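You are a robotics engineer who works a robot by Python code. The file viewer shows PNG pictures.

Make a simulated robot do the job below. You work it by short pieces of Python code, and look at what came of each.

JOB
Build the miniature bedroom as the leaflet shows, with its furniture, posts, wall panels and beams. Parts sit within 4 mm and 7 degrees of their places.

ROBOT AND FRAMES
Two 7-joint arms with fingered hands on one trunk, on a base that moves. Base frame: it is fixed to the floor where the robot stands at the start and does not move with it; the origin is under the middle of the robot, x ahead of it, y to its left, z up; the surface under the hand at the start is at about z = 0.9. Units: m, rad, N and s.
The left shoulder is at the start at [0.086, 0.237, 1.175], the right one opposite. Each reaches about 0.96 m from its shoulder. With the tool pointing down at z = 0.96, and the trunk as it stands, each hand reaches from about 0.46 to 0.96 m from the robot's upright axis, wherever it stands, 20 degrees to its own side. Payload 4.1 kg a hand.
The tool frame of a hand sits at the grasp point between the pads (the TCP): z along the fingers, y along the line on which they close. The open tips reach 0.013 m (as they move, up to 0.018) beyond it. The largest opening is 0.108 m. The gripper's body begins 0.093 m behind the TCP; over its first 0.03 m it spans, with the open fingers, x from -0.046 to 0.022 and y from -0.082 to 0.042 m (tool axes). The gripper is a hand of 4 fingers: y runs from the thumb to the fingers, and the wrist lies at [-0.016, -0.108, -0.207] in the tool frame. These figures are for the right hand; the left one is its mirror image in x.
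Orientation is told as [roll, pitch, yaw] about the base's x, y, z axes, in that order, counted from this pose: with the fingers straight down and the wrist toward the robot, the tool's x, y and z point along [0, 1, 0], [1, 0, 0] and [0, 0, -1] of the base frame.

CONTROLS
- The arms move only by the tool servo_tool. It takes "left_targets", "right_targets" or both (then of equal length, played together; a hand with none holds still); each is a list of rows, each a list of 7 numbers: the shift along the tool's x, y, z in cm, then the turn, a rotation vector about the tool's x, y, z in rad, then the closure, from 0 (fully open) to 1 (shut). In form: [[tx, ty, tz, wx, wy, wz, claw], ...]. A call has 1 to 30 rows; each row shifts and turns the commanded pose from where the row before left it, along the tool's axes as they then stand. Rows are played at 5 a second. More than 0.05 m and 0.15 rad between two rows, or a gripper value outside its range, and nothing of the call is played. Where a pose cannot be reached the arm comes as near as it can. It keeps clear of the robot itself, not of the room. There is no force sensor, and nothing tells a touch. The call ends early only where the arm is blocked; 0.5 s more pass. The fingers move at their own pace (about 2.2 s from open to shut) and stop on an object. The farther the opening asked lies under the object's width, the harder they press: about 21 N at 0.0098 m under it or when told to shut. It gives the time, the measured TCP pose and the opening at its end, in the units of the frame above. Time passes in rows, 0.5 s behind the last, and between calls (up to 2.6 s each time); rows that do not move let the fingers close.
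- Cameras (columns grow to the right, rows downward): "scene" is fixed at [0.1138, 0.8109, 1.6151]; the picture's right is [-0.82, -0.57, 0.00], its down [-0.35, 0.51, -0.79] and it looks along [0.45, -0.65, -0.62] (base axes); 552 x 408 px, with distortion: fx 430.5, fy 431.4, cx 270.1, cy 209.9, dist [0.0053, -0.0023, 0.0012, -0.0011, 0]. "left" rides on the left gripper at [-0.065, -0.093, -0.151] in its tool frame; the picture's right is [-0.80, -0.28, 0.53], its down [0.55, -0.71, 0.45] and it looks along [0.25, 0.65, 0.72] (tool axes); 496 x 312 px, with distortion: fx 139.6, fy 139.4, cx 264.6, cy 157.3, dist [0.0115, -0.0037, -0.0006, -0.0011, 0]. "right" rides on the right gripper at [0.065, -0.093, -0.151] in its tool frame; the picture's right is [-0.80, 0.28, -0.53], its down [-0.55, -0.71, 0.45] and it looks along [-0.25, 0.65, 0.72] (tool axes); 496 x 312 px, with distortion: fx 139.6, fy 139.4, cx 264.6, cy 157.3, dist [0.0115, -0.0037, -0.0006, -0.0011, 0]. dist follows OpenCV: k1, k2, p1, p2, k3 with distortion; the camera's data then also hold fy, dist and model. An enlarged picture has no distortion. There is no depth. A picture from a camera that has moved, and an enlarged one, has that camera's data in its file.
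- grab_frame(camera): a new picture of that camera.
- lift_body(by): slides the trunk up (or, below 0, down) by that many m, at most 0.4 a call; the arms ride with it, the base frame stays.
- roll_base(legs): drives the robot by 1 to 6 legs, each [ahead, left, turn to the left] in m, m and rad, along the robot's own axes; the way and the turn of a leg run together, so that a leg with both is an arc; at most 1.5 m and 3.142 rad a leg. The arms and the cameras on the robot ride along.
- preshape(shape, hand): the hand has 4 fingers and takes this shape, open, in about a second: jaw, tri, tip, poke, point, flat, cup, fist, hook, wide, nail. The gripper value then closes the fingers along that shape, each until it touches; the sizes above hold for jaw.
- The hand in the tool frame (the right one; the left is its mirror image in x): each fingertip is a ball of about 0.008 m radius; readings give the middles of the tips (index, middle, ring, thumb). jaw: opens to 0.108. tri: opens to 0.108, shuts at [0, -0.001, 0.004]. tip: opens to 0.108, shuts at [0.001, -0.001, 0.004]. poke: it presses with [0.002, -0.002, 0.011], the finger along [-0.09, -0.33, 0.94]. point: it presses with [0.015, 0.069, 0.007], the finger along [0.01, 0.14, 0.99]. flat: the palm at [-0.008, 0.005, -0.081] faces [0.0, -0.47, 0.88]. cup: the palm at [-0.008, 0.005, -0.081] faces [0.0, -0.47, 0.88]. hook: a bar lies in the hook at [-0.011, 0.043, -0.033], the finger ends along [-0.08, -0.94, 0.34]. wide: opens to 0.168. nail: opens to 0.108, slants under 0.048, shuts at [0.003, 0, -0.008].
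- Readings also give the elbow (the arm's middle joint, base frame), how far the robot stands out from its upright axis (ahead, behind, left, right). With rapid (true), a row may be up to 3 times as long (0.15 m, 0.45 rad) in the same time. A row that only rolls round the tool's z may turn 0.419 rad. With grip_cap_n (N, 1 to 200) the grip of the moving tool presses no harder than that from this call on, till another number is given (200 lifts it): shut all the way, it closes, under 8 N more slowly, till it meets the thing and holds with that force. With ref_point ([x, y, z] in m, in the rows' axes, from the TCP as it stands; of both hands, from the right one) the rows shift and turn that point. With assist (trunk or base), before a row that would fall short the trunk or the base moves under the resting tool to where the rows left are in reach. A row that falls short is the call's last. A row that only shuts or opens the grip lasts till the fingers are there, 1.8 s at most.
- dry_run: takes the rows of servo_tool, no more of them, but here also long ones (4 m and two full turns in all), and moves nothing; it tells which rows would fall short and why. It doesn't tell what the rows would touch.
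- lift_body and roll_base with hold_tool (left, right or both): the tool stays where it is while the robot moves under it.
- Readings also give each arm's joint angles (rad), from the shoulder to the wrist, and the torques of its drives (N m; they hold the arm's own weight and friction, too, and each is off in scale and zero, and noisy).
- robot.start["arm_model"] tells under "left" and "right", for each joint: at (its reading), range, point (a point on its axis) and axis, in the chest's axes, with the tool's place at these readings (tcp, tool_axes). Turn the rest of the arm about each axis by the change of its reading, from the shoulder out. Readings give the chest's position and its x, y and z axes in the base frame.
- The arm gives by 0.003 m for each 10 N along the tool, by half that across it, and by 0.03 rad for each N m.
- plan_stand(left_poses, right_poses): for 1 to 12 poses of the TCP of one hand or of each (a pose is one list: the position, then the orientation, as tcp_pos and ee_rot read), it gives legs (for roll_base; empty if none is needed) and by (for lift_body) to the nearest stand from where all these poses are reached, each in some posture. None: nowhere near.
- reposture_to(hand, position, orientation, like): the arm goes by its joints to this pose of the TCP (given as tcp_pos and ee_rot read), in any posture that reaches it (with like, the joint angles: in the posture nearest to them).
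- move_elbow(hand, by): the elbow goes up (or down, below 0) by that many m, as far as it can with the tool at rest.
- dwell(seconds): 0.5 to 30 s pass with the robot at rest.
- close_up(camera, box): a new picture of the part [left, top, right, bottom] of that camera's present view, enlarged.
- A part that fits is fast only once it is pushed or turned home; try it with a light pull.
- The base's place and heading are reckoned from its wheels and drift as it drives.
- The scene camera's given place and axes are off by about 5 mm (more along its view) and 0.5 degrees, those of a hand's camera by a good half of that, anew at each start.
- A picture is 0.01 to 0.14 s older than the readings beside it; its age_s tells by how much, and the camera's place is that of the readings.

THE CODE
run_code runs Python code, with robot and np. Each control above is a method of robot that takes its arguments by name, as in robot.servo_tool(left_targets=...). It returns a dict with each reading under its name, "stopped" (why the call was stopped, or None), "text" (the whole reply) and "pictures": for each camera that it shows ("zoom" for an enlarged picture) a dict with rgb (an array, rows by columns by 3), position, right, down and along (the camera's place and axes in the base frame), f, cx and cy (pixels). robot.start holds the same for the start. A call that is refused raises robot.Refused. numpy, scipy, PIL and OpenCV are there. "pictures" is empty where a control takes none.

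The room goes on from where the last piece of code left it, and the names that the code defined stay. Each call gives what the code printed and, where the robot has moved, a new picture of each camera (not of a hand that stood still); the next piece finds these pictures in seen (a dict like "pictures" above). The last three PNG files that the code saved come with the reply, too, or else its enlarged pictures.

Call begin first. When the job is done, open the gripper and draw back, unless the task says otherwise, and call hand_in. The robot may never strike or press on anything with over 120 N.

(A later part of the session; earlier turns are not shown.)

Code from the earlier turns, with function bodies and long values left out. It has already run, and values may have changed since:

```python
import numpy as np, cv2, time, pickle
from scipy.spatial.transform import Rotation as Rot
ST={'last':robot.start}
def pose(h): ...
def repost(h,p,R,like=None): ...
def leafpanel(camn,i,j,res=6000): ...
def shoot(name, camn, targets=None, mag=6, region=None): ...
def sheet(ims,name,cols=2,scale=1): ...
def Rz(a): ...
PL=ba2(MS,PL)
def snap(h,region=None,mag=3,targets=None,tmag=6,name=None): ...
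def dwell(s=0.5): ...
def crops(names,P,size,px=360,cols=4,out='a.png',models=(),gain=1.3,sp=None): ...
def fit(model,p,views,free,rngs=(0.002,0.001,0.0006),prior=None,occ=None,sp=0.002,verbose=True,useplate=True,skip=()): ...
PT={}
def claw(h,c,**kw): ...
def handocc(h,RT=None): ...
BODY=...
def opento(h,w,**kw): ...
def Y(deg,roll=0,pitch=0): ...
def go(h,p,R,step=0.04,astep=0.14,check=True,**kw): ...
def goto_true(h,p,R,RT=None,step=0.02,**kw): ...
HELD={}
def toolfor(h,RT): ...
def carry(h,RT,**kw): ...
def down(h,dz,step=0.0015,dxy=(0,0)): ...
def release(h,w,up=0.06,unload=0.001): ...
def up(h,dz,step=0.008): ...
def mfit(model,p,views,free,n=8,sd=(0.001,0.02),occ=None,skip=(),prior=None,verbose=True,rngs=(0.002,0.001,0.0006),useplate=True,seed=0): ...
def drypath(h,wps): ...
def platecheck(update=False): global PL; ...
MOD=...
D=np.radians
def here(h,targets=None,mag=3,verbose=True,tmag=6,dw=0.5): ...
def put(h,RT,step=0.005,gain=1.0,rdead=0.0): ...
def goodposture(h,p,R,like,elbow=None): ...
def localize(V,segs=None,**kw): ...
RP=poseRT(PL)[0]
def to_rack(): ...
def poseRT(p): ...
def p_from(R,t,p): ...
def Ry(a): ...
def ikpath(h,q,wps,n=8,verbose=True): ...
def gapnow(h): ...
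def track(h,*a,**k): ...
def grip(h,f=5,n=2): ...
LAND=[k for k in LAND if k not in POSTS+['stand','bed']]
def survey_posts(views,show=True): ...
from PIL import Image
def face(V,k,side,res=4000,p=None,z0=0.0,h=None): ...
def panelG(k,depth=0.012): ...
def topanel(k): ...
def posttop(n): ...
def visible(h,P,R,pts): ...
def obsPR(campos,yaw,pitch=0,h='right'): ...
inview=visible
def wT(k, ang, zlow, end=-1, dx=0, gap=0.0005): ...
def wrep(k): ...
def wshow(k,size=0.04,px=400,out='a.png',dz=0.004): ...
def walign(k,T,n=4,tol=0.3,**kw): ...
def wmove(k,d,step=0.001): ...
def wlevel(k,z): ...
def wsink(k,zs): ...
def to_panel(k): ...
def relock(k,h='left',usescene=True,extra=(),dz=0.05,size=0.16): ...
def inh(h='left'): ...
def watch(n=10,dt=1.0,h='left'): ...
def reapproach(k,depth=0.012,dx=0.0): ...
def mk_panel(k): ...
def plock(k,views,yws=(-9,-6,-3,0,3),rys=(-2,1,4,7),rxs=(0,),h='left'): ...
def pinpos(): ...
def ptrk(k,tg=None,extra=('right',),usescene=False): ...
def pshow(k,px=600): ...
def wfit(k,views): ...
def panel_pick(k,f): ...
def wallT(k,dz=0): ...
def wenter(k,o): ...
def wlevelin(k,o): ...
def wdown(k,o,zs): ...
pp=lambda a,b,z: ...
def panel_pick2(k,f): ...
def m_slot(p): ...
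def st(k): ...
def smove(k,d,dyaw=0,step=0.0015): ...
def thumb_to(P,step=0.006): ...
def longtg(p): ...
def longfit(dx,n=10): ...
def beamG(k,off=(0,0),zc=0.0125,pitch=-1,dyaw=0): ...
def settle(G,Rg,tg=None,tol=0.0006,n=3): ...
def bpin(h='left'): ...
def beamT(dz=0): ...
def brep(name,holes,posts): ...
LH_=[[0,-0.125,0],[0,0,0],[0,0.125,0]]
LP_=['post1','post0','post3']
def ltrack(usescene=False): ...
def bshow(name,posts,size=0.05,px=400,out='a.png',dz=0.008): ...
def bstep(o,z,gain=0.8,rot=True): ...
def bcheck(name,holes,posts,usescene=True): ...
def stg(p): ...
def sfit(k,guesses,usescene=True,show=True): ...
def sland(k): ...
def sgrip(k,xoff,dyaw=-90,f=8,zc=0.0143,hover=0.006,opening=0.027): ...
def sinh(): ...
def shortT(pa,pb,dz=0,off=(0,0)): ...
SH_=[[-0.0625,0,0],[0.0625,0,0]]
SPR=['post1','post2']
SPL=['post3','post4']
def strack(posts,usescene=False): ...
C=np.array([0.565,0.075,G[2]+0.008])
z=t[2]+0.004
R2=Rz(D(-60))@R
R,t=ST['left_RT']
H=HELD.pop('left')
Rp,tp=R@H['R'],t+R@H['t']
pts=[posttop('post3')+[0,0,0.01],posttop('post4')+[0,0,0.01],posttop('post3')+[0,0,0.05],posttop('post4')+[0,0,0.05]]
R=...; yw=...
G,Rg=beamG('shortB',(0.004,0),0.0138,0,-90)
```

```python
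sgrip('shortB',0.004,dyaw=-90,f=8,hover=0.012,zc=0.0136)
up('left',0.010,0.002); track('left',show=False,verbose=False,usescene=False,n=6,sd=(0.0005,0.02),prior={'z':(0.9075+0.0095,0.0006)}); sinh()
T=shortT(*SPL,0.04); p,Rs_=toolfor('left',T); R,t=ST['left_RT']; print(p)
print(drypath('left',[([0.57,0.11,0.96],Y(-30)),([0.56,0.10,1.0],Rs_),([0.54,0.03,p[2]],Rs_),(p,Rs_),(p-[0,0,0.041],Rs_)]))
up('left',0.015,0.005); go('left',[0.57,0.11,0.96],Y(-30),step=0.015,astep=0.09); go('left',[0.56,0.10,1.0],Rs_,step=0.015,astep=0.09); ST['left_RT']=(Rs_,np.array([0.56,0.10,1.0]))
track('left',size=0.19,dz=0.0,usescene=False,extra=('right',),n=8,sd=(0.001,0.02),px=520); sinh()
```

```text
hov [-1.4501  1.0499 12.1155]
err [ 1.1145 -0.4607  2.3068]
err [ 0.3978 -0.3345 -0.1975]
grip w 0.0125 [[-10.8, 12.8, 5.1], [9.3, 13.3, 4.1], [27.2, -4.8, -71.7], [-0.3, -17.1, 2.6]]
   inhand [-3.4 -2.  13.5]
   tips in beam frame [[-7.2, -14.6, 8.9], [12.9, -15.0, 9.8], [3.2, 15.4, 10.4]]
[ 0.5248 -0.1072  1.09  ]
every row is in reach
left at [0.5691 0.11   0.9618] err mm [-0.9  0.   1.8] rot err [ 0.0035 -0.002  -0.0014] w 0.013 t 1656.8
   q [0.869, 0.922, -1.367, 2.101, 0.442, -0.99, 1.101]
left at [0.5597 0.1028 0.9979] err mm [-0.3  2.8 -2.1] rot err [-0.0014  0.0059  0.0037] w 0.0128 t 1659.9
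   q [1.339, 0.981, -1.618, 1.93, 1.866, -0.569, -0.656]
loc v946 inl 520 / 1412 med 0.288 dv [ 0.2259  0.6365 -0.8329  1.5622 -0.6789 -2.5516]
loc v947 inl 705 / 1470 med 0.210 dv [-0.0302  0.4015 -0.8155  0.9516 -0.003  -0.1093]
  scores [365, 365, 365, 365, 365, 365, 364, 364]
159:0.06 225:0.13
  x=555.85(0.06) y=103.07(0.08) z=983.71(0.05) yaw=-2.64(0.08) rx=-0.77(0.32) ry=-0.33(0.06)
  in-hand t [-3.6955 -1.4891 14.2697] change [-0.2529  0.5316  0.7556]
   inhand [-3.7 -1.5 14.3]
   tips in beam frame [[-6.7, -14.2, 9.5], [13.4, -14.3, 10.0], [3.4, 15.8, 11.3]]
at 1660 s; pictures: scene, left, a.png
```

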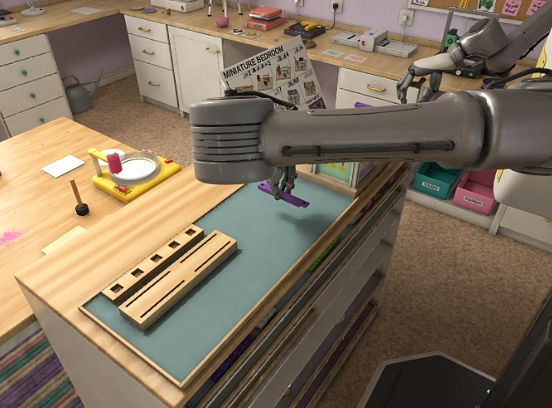

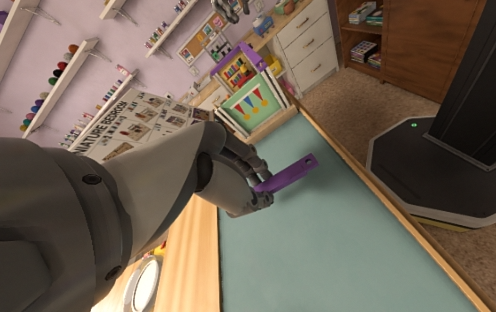

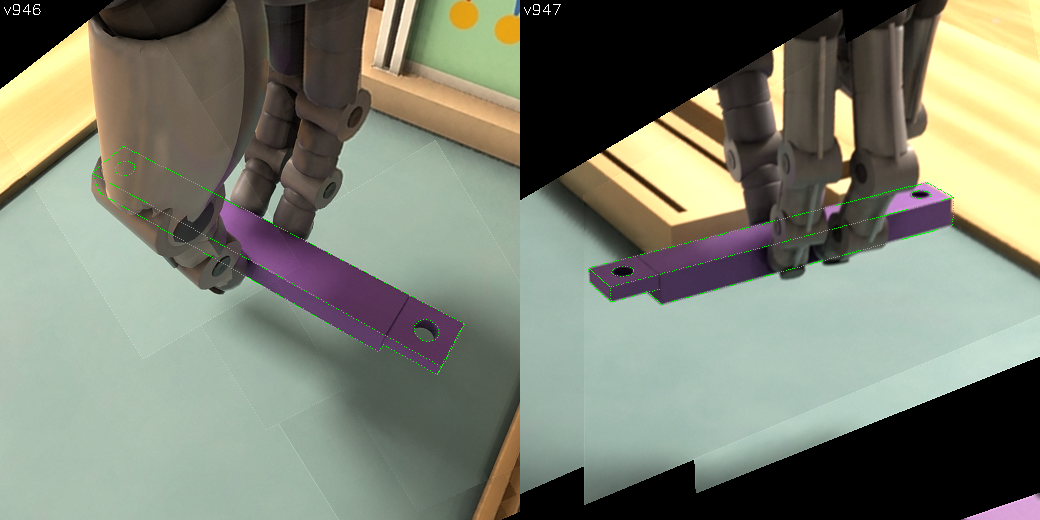

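```python
T=shortT(*SPL,0.04); p,Rs_=toolfor('left',T)
go('left',[0.545,0.03,p[2]],Rs_,step=0.018); carry('left',T,step=0.018)
o=strack(SPL,True); put('left',shortT(*SPL,0.017,(0.0005,0.0005)),step=0.004); o=strack(SPL,True); bpin(); bshow('shortB',SPL,px=400,dz=0.012,size=0.06)
```

```text
left at [0.5454 0.03   1.092 ] err mm [0.4    0.     1.3195] rot err [ 0.0062 -0.0008 -0.0039] w 0.0142 t 1663.1
   q [1.564, 0.93, -1.637, 2.04, 1.827, -0.583, -0.354]
left at [ 0.5253 -0.1069  1.0905] err mm [ 0.0234 -0.1222 -0.1805] rot err [-0.0088 -0.0004  0.0031] w 0.0128 t 1665.4
   q [1.641, 0.632, -1.676, 1.957, 1.573, -0.499, 0.044]
holes [[-0.2, -0.3, 41.9], [0.0, 0.4, 38.4]] roll 0.4 inhand [-4.  -1.8 13.6]
loc v953 inl 752 / 1604 med 0.214 dv [ 0.1221 -0.069  -1.0042  2.5854 -0.1357  0.3004]
holes [[0.7, -0.3, 16.1], [0.9, 0.0, 16.1]] roll 0.5 inhand [-4.1 -1.9 13.5]
   tips in beam frame [[-5.2, -14.0, 10.5], [13.3, -14.6, 9.2], [3.5, 15.6, 10.4]]
at 1668 s; pictures: scene, left, a.png
```

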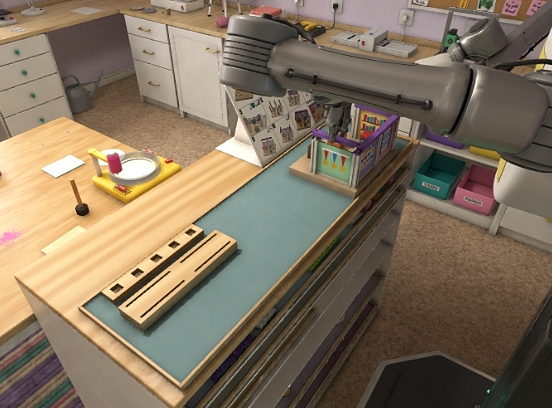

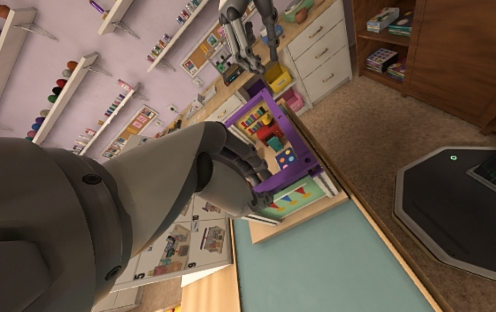

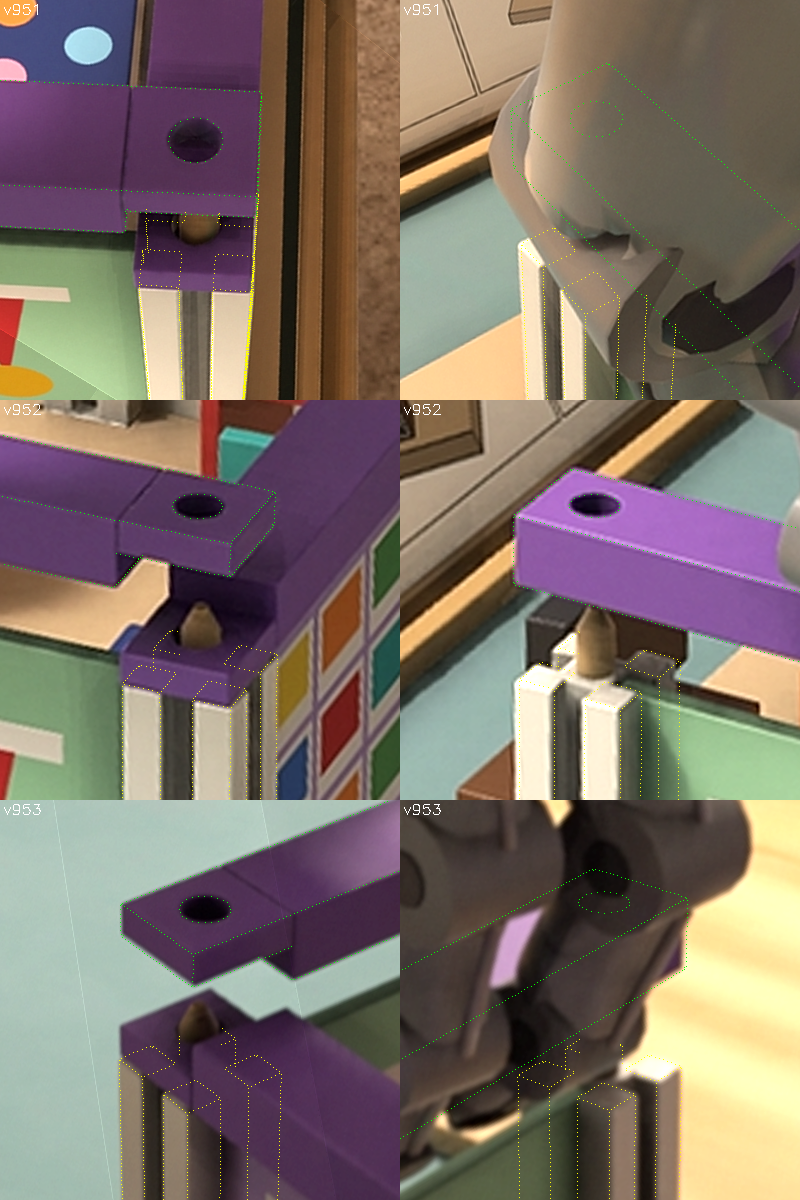

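```python
OFF=np.array([0.5,0.6,0])
bstep(o-OFF,8.0); o=strack(SPL,True)
for i in range(3):
    if o[0,0]>-0.1 and o[0,1]>0.0 and np.abs(o[:,:2]).max()<1.5: break
    bstep(o-OFF,7.5); o=strack(SPL,True)
if np.abs(o[:,:2]).max()<1.8:
    bstep(o-OFF,3.5,gain=0.6); o=strack(SPL,True)
    if o[:,2].max()<5.3: bstep(o-OFF*0.5,-0.3,gain=0.6); o=strack(SPL,True)
bshow('shortB',SPL,px=400,dz=0.008,size=0.06)
```

```text
loc v956 inl 775 / 1573 med 0.204 dv [ 0.0282  0.3271 -0.7819  1.6929 -0.1668 -0.0876]
holes [[1.3, 0.3, 8.2], [1.5, 1.4, 9.1]] roll -0.1 inhand [-4.2 -2.  13.6]
loc v959 inl 774 / 1566 med 0.202 dv [ 0.1226  0.2184 -0.843   1.9361  0.0084  0.0077]
holes [[0.5, 1.0, 6.9], [0.8, 0.7, 7.8]] roll -0.4 inhand [-4.  -1.8 13.7]
holes [[0.9, 0.5, 3.1], [1.2, 0.2, 4.1]] roll -0.6 inhand [-4.  -1.6 14. ]
loc v965 inl 745 / 1520 med 0.207 dv [ 0.2862  0.3761 -0.8613  0.9628  0.391   0.2623]
holes [[0.1, -0.0, -0.1], [0.4, -0.6, -0.1]] roll -0.2 inhand [-4.  -1.7 13.6]
at 1675 s; pictures: scene, left, a.png
```

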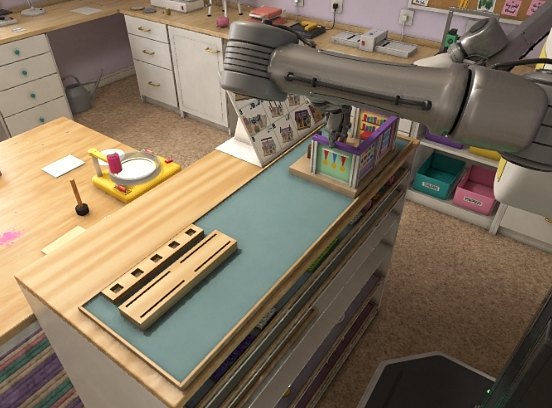

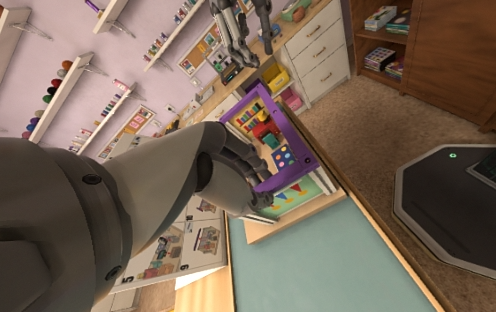

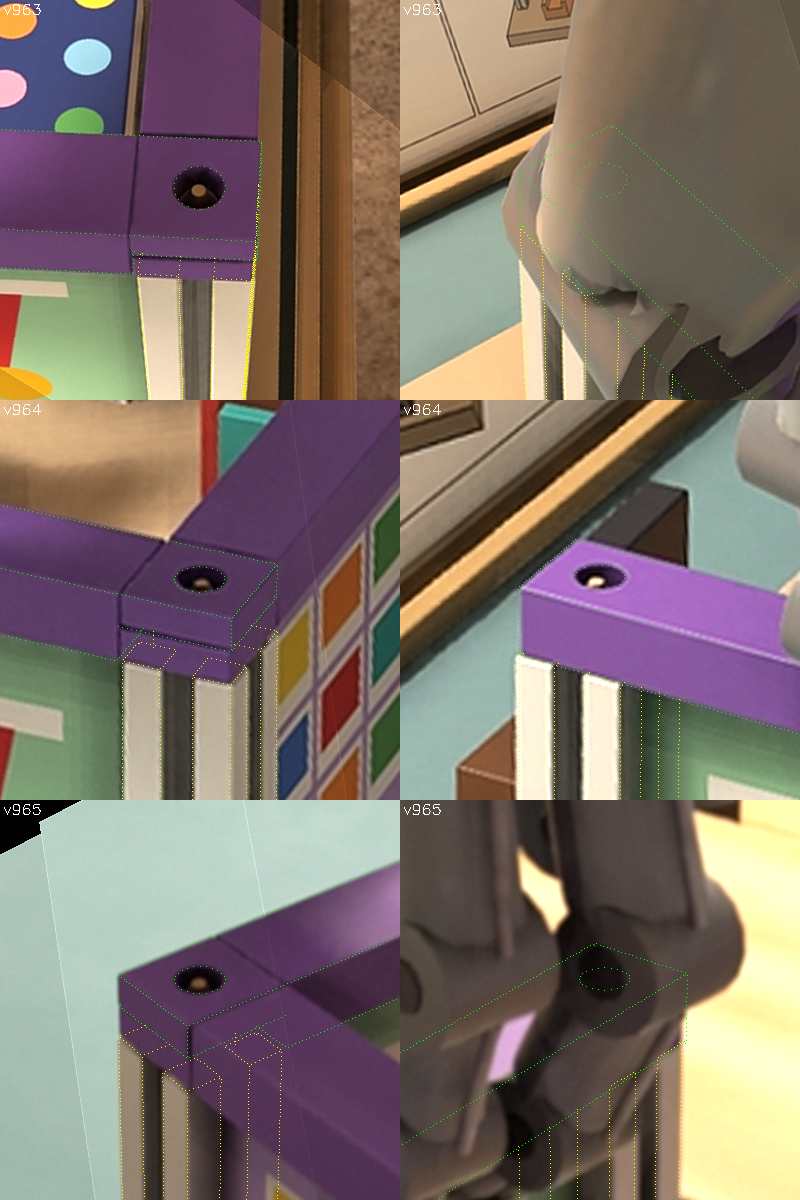

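```python
release('left',0.030,up=0.06,unload=0.0003)
bcheck('shortB',SH_,SPL)
if 'shortB' not in LAND: LAND.append('shortB')
reg=[pp(a,b,z) for a in np.linspace(-0.1,0.1,5) for b in np.linspace(-0.135,0.135,6) for z in(0,0.06,0.117)]
for P,yw in [([0.66,-0.25,1.13],-92),([0.66,-0.22,1.13],-110),([0.65,-0.28,1.12],-80)]:
    print(P,yw,inview('left',P,Y(yw),[pp(a,b,0.02) for a in(-0.08,0.09) for b in(-0.11,0.11)]),drypath('left',[(P,Y(yw))])[:30])
```

```text
holes [[0.3, -0.0, 0.0], [0.6, -0.5, -0.3]] roll -0.6 inhand 
[0.66, -0.25, 1.13] -92 (array([ 0.598, -0.155,  1.281]), [113.0, 11.0, 50.0, 35.0]) every row is in reach
[0.66, -0.22, 1.13] -110 (array([ 0.631, -0.11 ,  1.281]), [79.0, 68.0, 32.0, 69.0]) every row is in reach
[0.65, -0.28, 1.12] -80 (array([ 0.57 , -0.2  ,  1.271]), [103.0, -1.0, 56.0, 1.0]) every row is in reach
at 1680 s; pictures: scene, left, a.png
```

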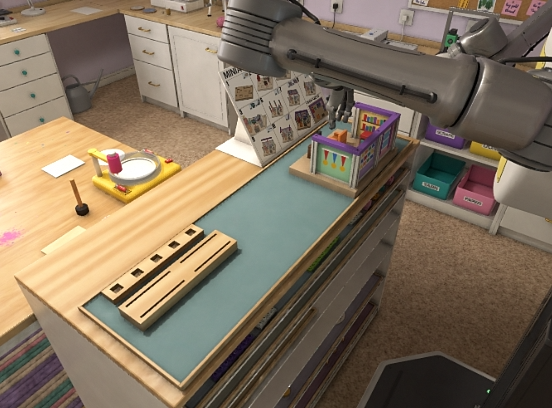

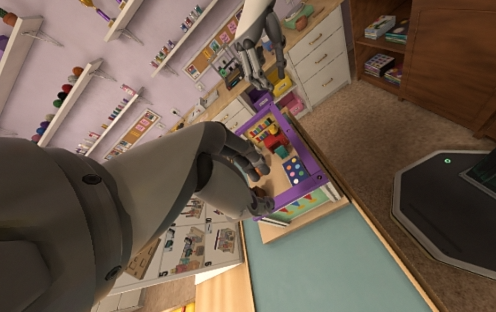

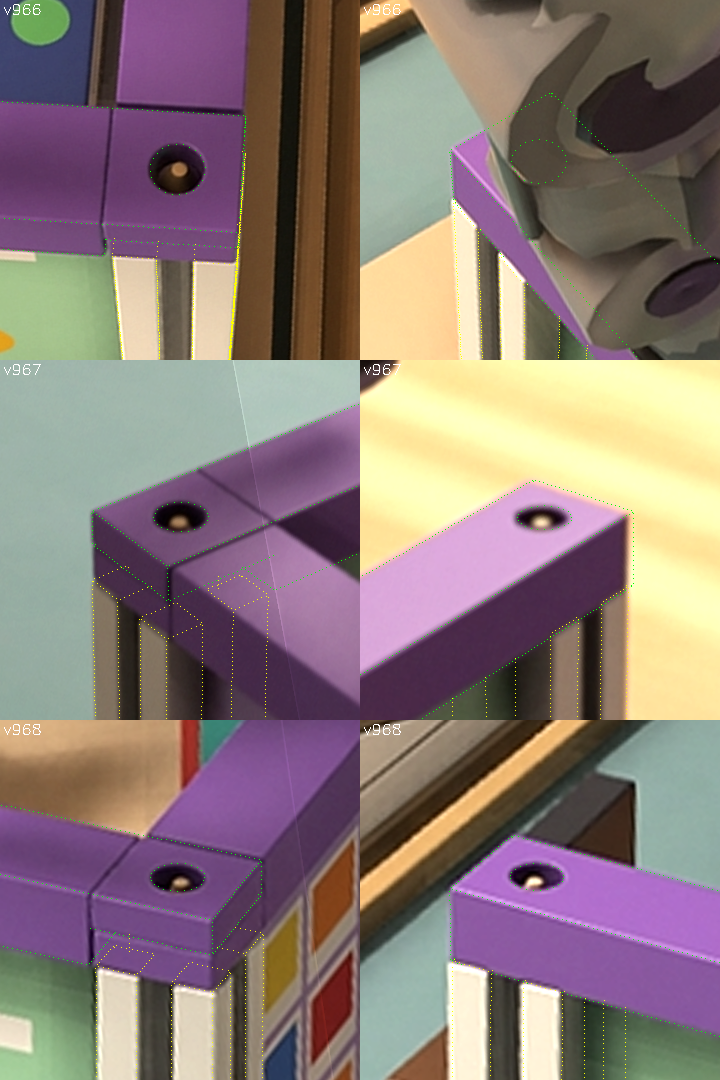

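```python
p,R=pose('left'); go('left',[p[0],p[1],1.135],R,verbose=False); go('left',[0.65,-0.22,1.135],Y(-110))
def bigview():
    here('left',verbose=False); V=ST['left_V']; shoot(V['name'],'left',region=reg,mag=4); return V
V1=bigview()
for P,yw in [([0.63,-0.24,1.12],-165),([0.62,-0.22,1.12],-150),([0.62,-0.22,1.12],-135)]:
    d=drypath('left',[(P,Y(yw))]); print(P,yw,d[:40])
    if d.startswith('every'): go('left',P,Y(yw)); break
V2=bigview()
crops([V1,V2],pp(-0.01,0,0.04),0.36,760,2,gain=1.45);
```

```text
q [1.705, 0.675, -1.635, 1.998, 1.628, -0.532, 0.035]
left at [ 0.6506 -0.2227  1.135 ] err mm [ 0.6 -2.7  0. ] rot err [-0.0027  0.0042  0.0009] w 0.0293 t 1682.3
   q [1.632, 0.101, -1.251, 0.852, 2.082, -1.171, -0.967]
loc v969 inl 950 / 2098 med 0.228 dv [ 0.0644 -1.1102  0.548   6.2977  1.9065 -3.6858]
[0.63, -0.24, 1.12] -165 every row is in reach
Traceback (most recent call last):
  File "code240", line 7, in <module>
    if d.startswith('every'): go('left',P,Y(yw)); break
                              ~~^^^^^^^^^^^^^^^^
  File "code38", line 40, in go
    if not d.startswith('every'): raise RuntimeError(d)
                                  ^^^^^^^^^^^^^^^^^^^^^
RuntimeError: left hand would fall short: row 2, 3, 4, 5, 6, 7 (row 2: the arm is stretched; short by 0.002 m and 0.052 rad; no clear posture reaches the last pose from here; it does with the base 0.2 m ahead and 0.0 to the left; it does with the tool turned by [-0.262, -0.454, 0.0] rad about the base axes; with assist the robot looks for a place from which the rows are in reach)
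at 1683 s; pictures: scene, left, 10759_zoom.png, 10760_zoom.png, 10761_zoom.png
```

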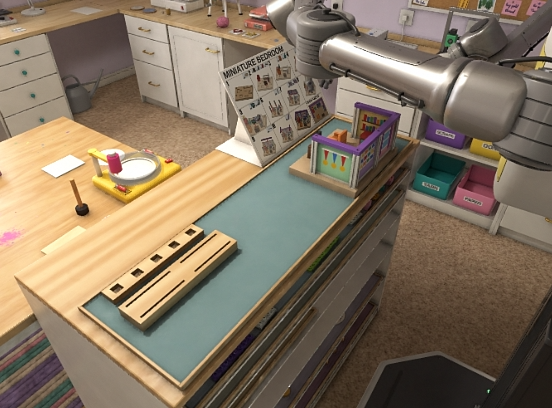

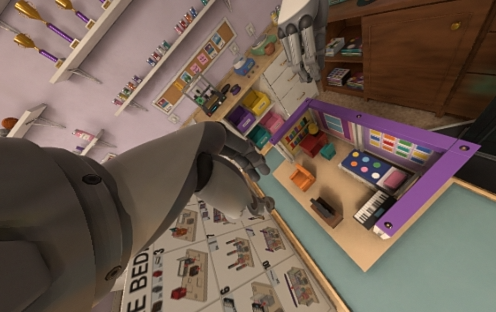

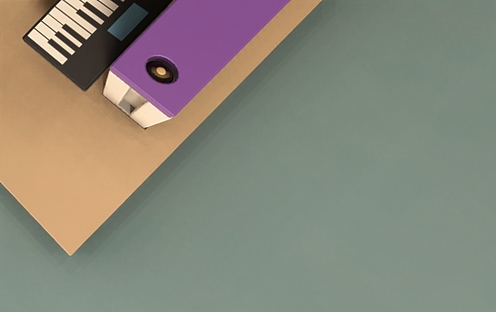

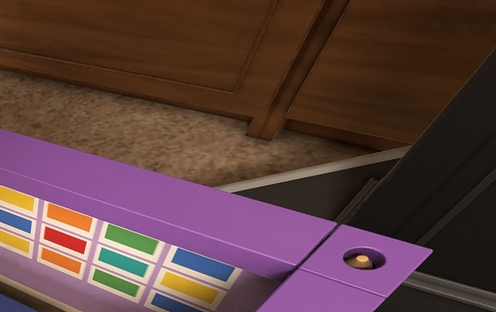

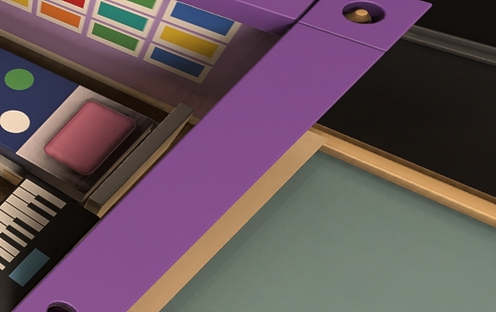

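```python
go('left',[0.60,-0.17,1.125],Y(-125))
for P,yw in [([0.61,-0.19,1.11],-170),([0.60,-0.17,1.11],-160),([0.60,-0.17,1.12],-145)]:
    try: go('left',P,Y(yw)); break
    except RuntimeError as e: print('no',P,yw)
V2=bigview()
crops([V1,V2],pp(-0.01,0,0.04),0.36,760,2,gain=1.45)
ims=[leafpanel('right',2,2),leafpanel('right',2,3)]
Image.fromarray(np.hstack(ims)).save('b.png')
```

```text
left at [ 0.6001 -0.1675  1.1246] err mm [ 0.1  2.5 -0.4] rot err [-0.0014 -0.0002 -0.0043] w 0.0293 t 1684.5
   q [1.567, 0.279, -1.271, 1.194, 2.117, -1.218, -1.077]
no [0.61, -0.19, 1.11] -170
left at [ 0.5998 -0.1715  1.1097] err mm [-0.2 -1.5 -0.3] rot err [ 0.0036 -0.004   0.0025] w 0.0293 t 1686.5
   q [1.614, -0.045, -1.148, 0.614, 2.056, -1.744, -1.775]
loc v970 inl 635 / 1537 med 0.249 dv [-0.0055  0.1393 -0.1171  4.3257  0.0028 -0.3929]
at 1687 s; pictures: scene, left, a.png, b.png
```

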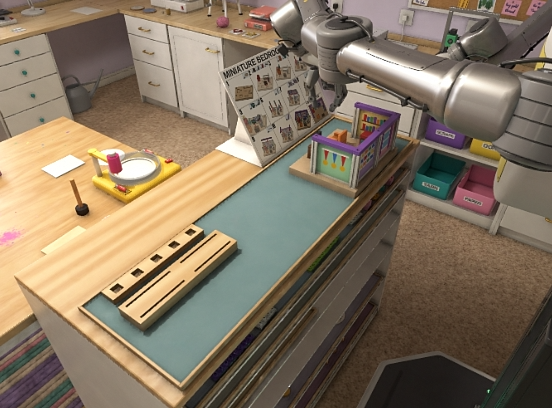

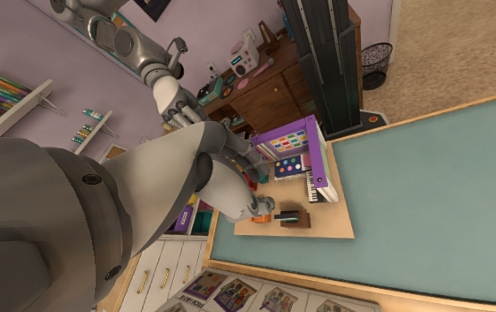

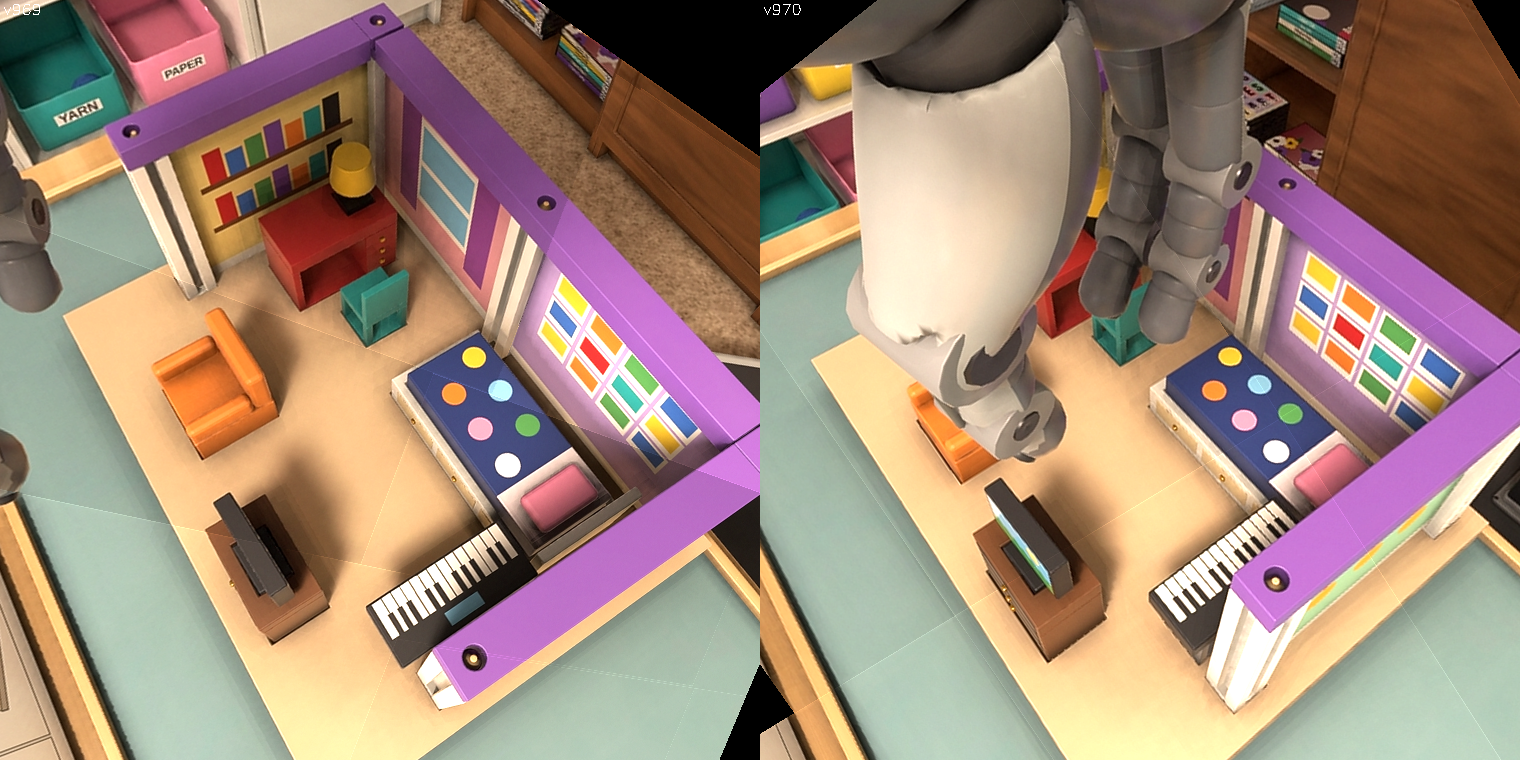

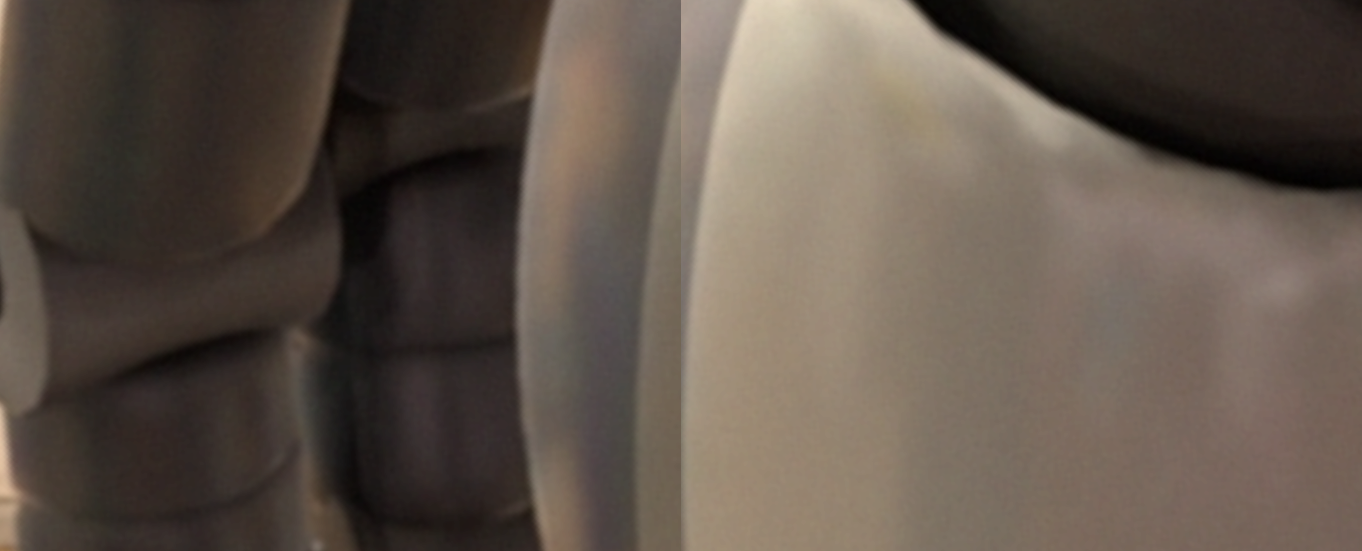

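```python
oc=[handocc('right')]
for k in ['desk','stand','dresser','bed','arm','chair','matt','lamp','keyb','tv']:
    p0=PT[k]; q=fit(MOD[k],p0,[V1,V2],'x y z yaw rx ry'.split(),(0.0015,0.001,0.0006),{**{a:(p0[a],0.002) for a in 'xyz'},'rx':(p0.get('rx',0),0.02),'ry':(p0.get('ry',0),0.02)},oc+V1['occ']+V2['occ'],0.002,False,skip=(k,)) if 'rx' in p0 else fit(MOD[k],p0,[V1,V2],'x y z yaw'.split(),(0.0015,0.001,0.0006),None,oc,0.002,False,skip=(k,))
    R0_,t0=poseRT(p0); R1,t1=poseRT(q); c=RP.T@(t1-poseRT(PL)[1])*1000
    print(k,'plate',c.round(1),'moved mm',((t1-t0)*1000).round(1),'deg',np.degrees(Rot.from_matrix(R1@R0_.T).as_rotvec()).round(1),'yaw %.1f'%np.degrees(np.arctan2((RP.T@R1)[1,0],(RP.T@R1)[0,0])), (np.array([PL[k+'_x'],PL[k+'_y']])*1000).round(1) if k+'_x' in PL else '')
go('left',[0.58,-0.12,1.14],Y(-100)); go('left',[0.60,-0.16,1.13],Y(-10))
ims=[leafpanel('left',2,2),leafpanel('left',2,3)]
Image.fromarray(np.hstack(ims)).save('a.png')
ims=[leafpanel('left',1,2),leafpanel('left',1,3)]
Image.fromarray(np.hstack(ims)).save('b.png')
```

```text
desk plate [-37.4 -93.6  -4. ] moved mm [ 0.1  0.2 -0.2] deg [-0.1 -0.2 -0.4] yaw -0.5 [-38. -94.]
stand plate [18.1 97.3 -4.4] moved mm [ 0.3 -0.9  0. ] deg [0.3 0.2 2.5] yaw 2.4 [18. 98.]
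dresser plate [77.7 45.1 -4.6] moved mm [ 0.3  0.8 -0.1] deg [ 1.  -0.1 -1. ] yaw -0.4 [78.1 45. ]
bed plate [-46.8  52.8  -2.8] moved mm [0.6 0.3 1.3] deg [0.4 0.  0.1] yaw 0.1 [-47.9  52. ]
arm plate [ 57.9 -50.   -4.2] moved mm [0.5 0.  0.1] deg [-0.  -0.3  1.5] yaw 1.5 [ 58. -50.]
chair plate [-38.5 -50.5  -4.4] moved mm [-0.4  0.3 -0. ] deg [0.1 0.1 0.1] yaw 0.5 [-38. -50.]
matt plate [-47.   52.1  13.7] moved mm [0.4 0.1 0.3] deg [ 0.7 -0.3 -0.2] yaw 0.1 
lamp plate [-55.2 -96.1  39.4] moved mm [0. 0. 0.] deg [0. 0. 0.] yaw -90.7 
keyb plate [17.3 98.2 31.1] moved mm [-0.  -0.4 -0.2] deg [-0.7  0.3 -0. ] yaw -0.1 
tv plate [77.3 44.2 35.1] moved mm [ 0.1 -0.1 -0.9] deg [ 0.1 -0.5 -0.1] yaw 1.7 
left at [ 0.5802 -0.1197  1.1412] err mm [0.2 0.3 1.2] rot err [-0.0027 -0.0036 -0.0047] w 0.0293 t 1689.5
   q [1.625, 0.565, -1.45, 1.679, 1.95, -0.796, -0.461]
left at [ 0.6001 -0.1605  1.1301] err mm [ 0.1 -0.5  0.1] rot err [-0.0054  0.004   0.0065] w 0.0293 t 1692.4
   q [1.731, 0.365, -1.663, 1.822, 0.962, -1.246, 1.848]
at 1692 s; pictures: scene, left, a.png, b.png
```

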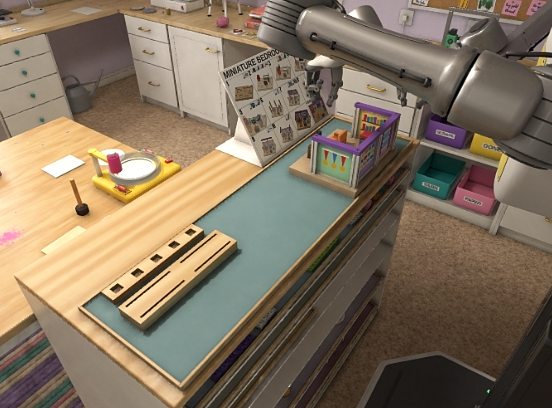

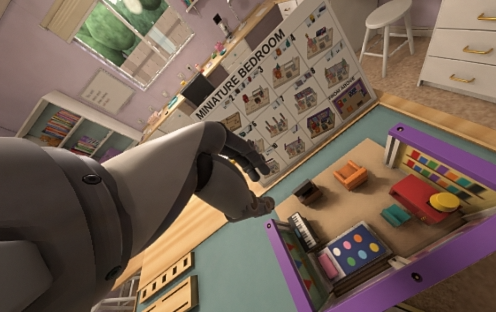

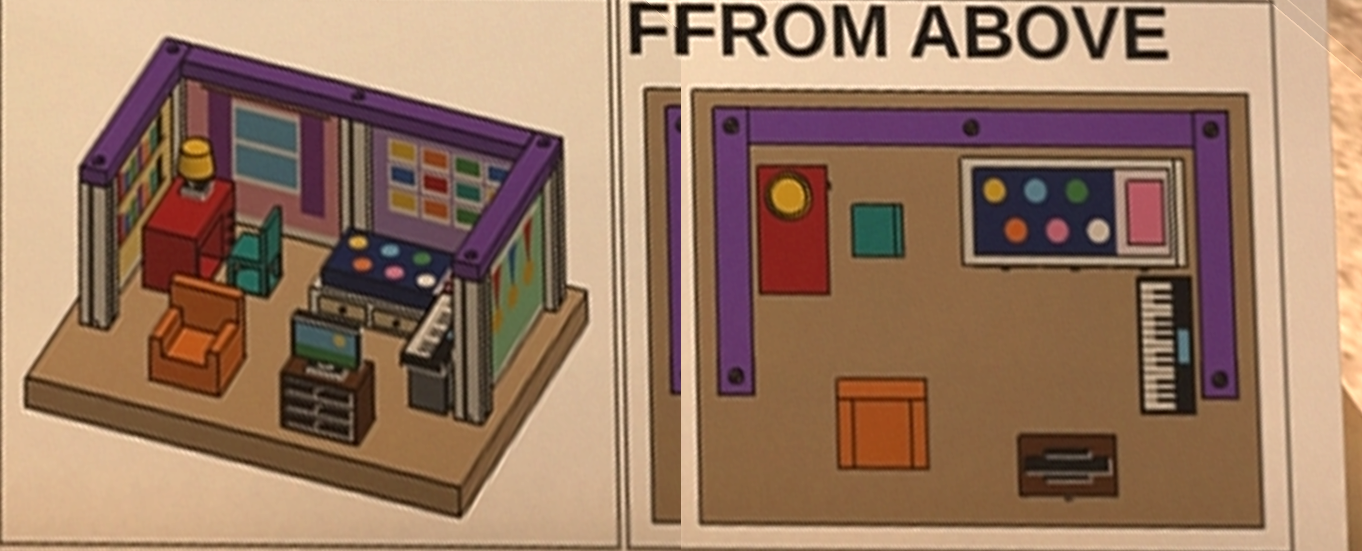

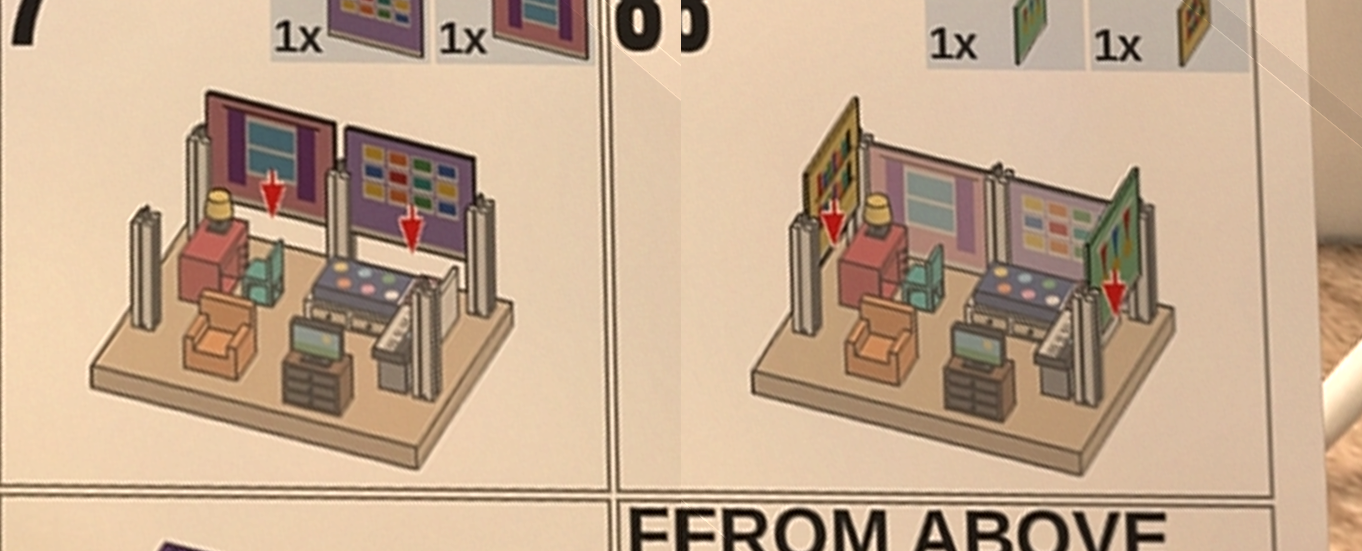

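```python
here('left',[pp(-0.055,-0.096,0.055),pp(-0.048,0.05,0.02),pp(0.078,0.045,0.05),pp(0.018,0.098,0.03)],verbose=False); V3=ST['left_V']
ims=[]
for k,c,s in (('lamp',pp(-0.055,-0.096,0.055),0.075),('bed',pp(-0.048,0.05,0.015),0.14),('stand',pp(0.018,0.098,0.02),0.09)):
    ims+=crops([V1,V3],c,s,420,out=None,models=[MOD[k](PT[k])],gain=1.6)
sheet([ims[i] for i in(0,2,4,1,3,5)],'a.png',3)
```

```text
loc v971 inl 820 / 1793 med 0.220 dv [-0.2265 -0.4362 -0.549   0.6139 -2.3801  0.0414]
at 1693 s; pictures: scene, a.png
```

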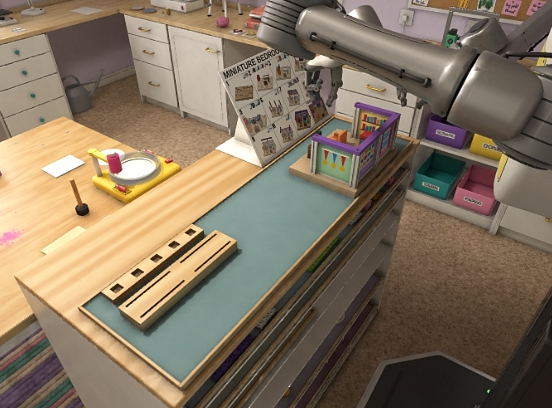

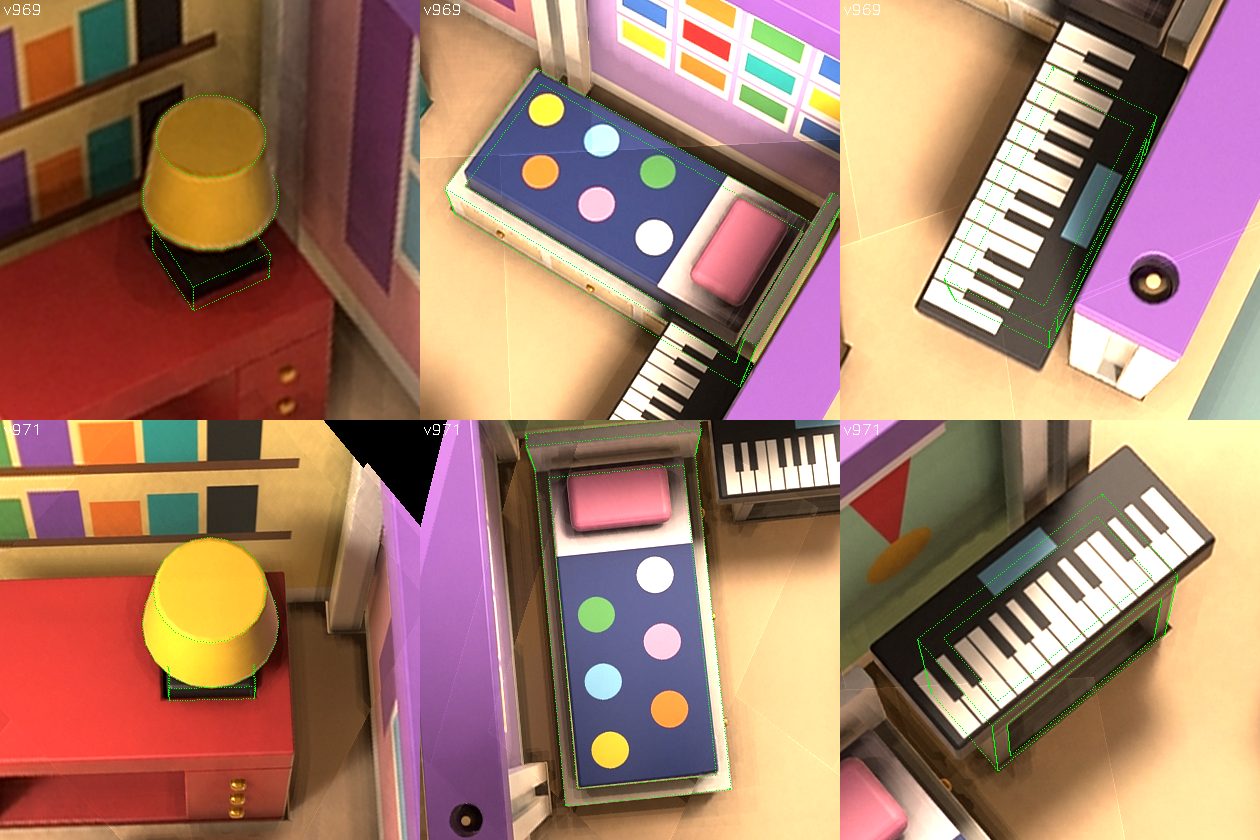

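```python
go('left',[0.58,0.10,1.17],Y(-10)); go('left',[0.58,0.42,1.17],Y(0))
p,R=pose('right')
for P in ([0.42,-0.40,1.14],[0.43,-0.60,1.16]): go('right',P,R)
claw('left',0.0,grip_cap_n=200); claw('right',0.0); dwell(3)
V=platecheck(); shoot(V['name'],'scene',region=reg,mag=5)
Vr=snap('right',reg,4); Vr['poly']=BODY['right']; localize(Vr,occ=[handocc('right')],verbose=False)
for k,hs,ps in (('long',LH_,LP_),('shortA',SH_,SPR),('shortB',SH_,SPL)):
    PT[k]=fit(MOD[k],PT[k],[V,Vr],'x y z yaw rx ry'.split(),(0.001,0.0006),occ=[handocc('right')],skip=(k,),verbose=False); brep(k,hs,ps)
crops([V,Vr],pp(-0.01,0,0.05),0.36,700,2)
print(ST['last']['left_gripper_width'], ST['last']['right_gripper_width'], pose('left')[0], pose('right')[0])
```

```text
left at [0.579  0.0999 1.1702] err mm [-1.  -0.1  0.2] rot err [-0.0006  0.0021  0.0035] w 0.0293 t 1694.8
   q [1.676, 1.059, -1.73, 2.332, 0.855, -1.138, 1.698]
left at [0.5832 0.4192 1.1691] err mm [ 3.2 -0.8 -0.9] rot err [ 0.002 -0.001 -0.007] w 0.0293 t 1697.8
   q [1.574, 1.71, -1.84, 2.215, 0.984, -0.749, 1.138]
right at [ 0.4196 -0.3994  1.1397] err mm [-0.4  0.6 -0.3] rot err [0. 0. 0.] w 0.0255 t 1699.5
   q [-1.182, 1.646, 0.688, 2.501, 0.649, -0.443, 0.895]
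right at [ 0.4325 -0.6018  1.1549] err mm [ 2.5 -1.8 -5.1] rot err [0.0019 0.0007 0.0004] w 0.0255 t 1701.7
   q [-0.791, 1.398, 0.761, 2.023, 1.766, -0.801, -0.318]
plate shift mm -0.48 -0.42 deg -0.184
loc v973 inl 704 / 1517 med 0.213 dv [-0.5933  1.4242  1.3717  0.5258 -0.3354  0.0756]
holes [[-0.3, -0.3, 0.9], [0.2, -0.7, 0.5], [0.7, -0.2, -0.1]] roll -0.3 inhand 
holes [[-0.0, -1.7, 1.3], [0.1, -0.7, 0.5]] roll 0.6 inhand 
holes [[0.3, 0.3, -0.0], [0.6, -0.1, -0.4]] roll 0.7 inhand 
0.1043 0.1059 [0.5839 0.4195 1.1698] [ 0.4325 -0.6015  1.1549]
at 1708 s; pictures: scene, right, left, a.png
```

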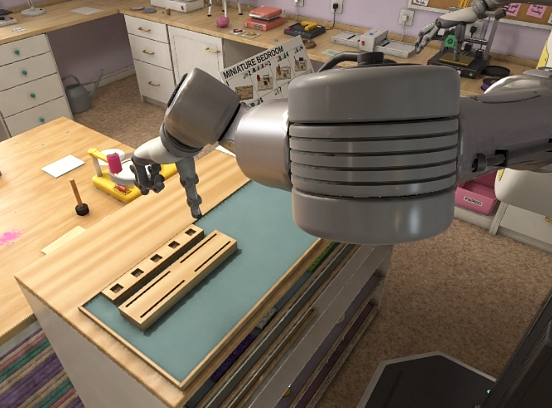

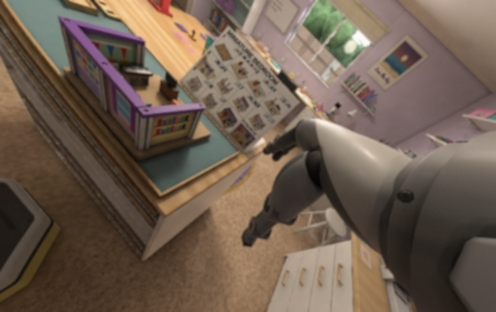

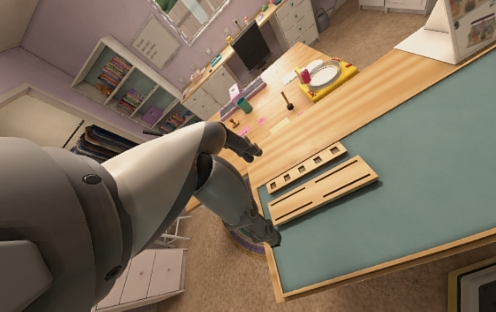

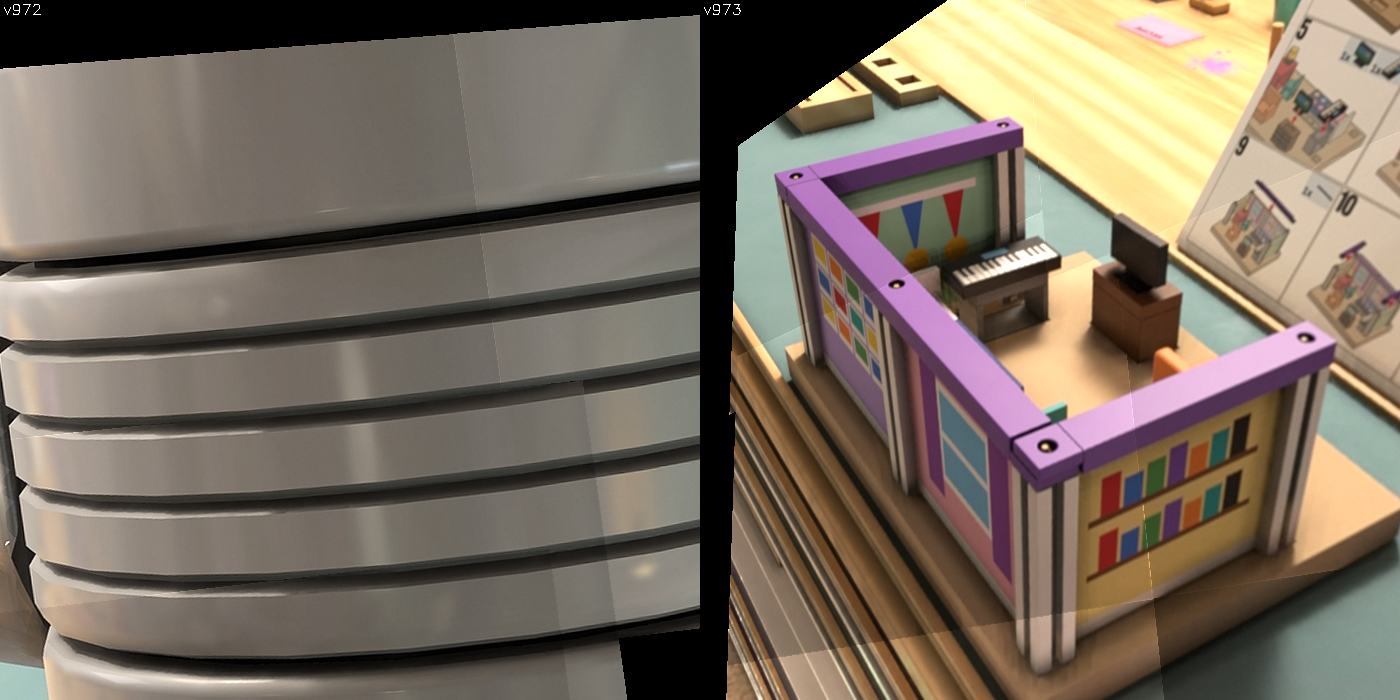

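```python
repost('left',[0.52,0.62,1.18],Y(15),goodposture('left',[0.52,0.62,1.18],Y(15),[-0.1,1.5,0.4,1.95,1.3,-1.3,0.6]))
dwell(2); V=platecheck(); shoot(V['name'],'scene',region=reg,mag=5)
Vr=snap('right',reg,4); Vr['poly']=BODY['right']; localize(Vr,occ=[handocc('right')],verbose=False)
for k,hs,ps in (('long',LH_,LP_),('shortA',SH_,SPR),('shortB',SH_,SPL)):
    PT[k]=mfit(MOD[k],PT[k],[V,Vr],'x y z yaw rx ry'.split(),4,(0.0006,0.005),occ=[handocc('right')],skip=(k,),verbose=False); brep(k,hs,ps)
crops([V,Vr],pp(-0.01,0,0.05),0.36,700,2);
```

```text
repost None [0.5202 0.6203 1.1803] [-0.237, 1.576, 0.332, 1.957, 1.248, -1.126, 0.646] [0.0702, 0.624, 1.3302] 1712.0
plate shift mm 0.04 0.06 deg 0.008
holes [[0.1, 0.3, -0.1], [0.2, -0.1, 0.0], [0.3, 0.4, -0.0]] roll -0.8 inhand 
holes [[0.5, -0.8, 0.2], [0.7, -0.7, 0.1]] roll -0.6 inhand 
holes [[0.4, 0.4, -0.1], [0.7, -0.5, -0.4]] roll -1.0 inhand
at 1714 s; pictures: scene, left, a.png
```

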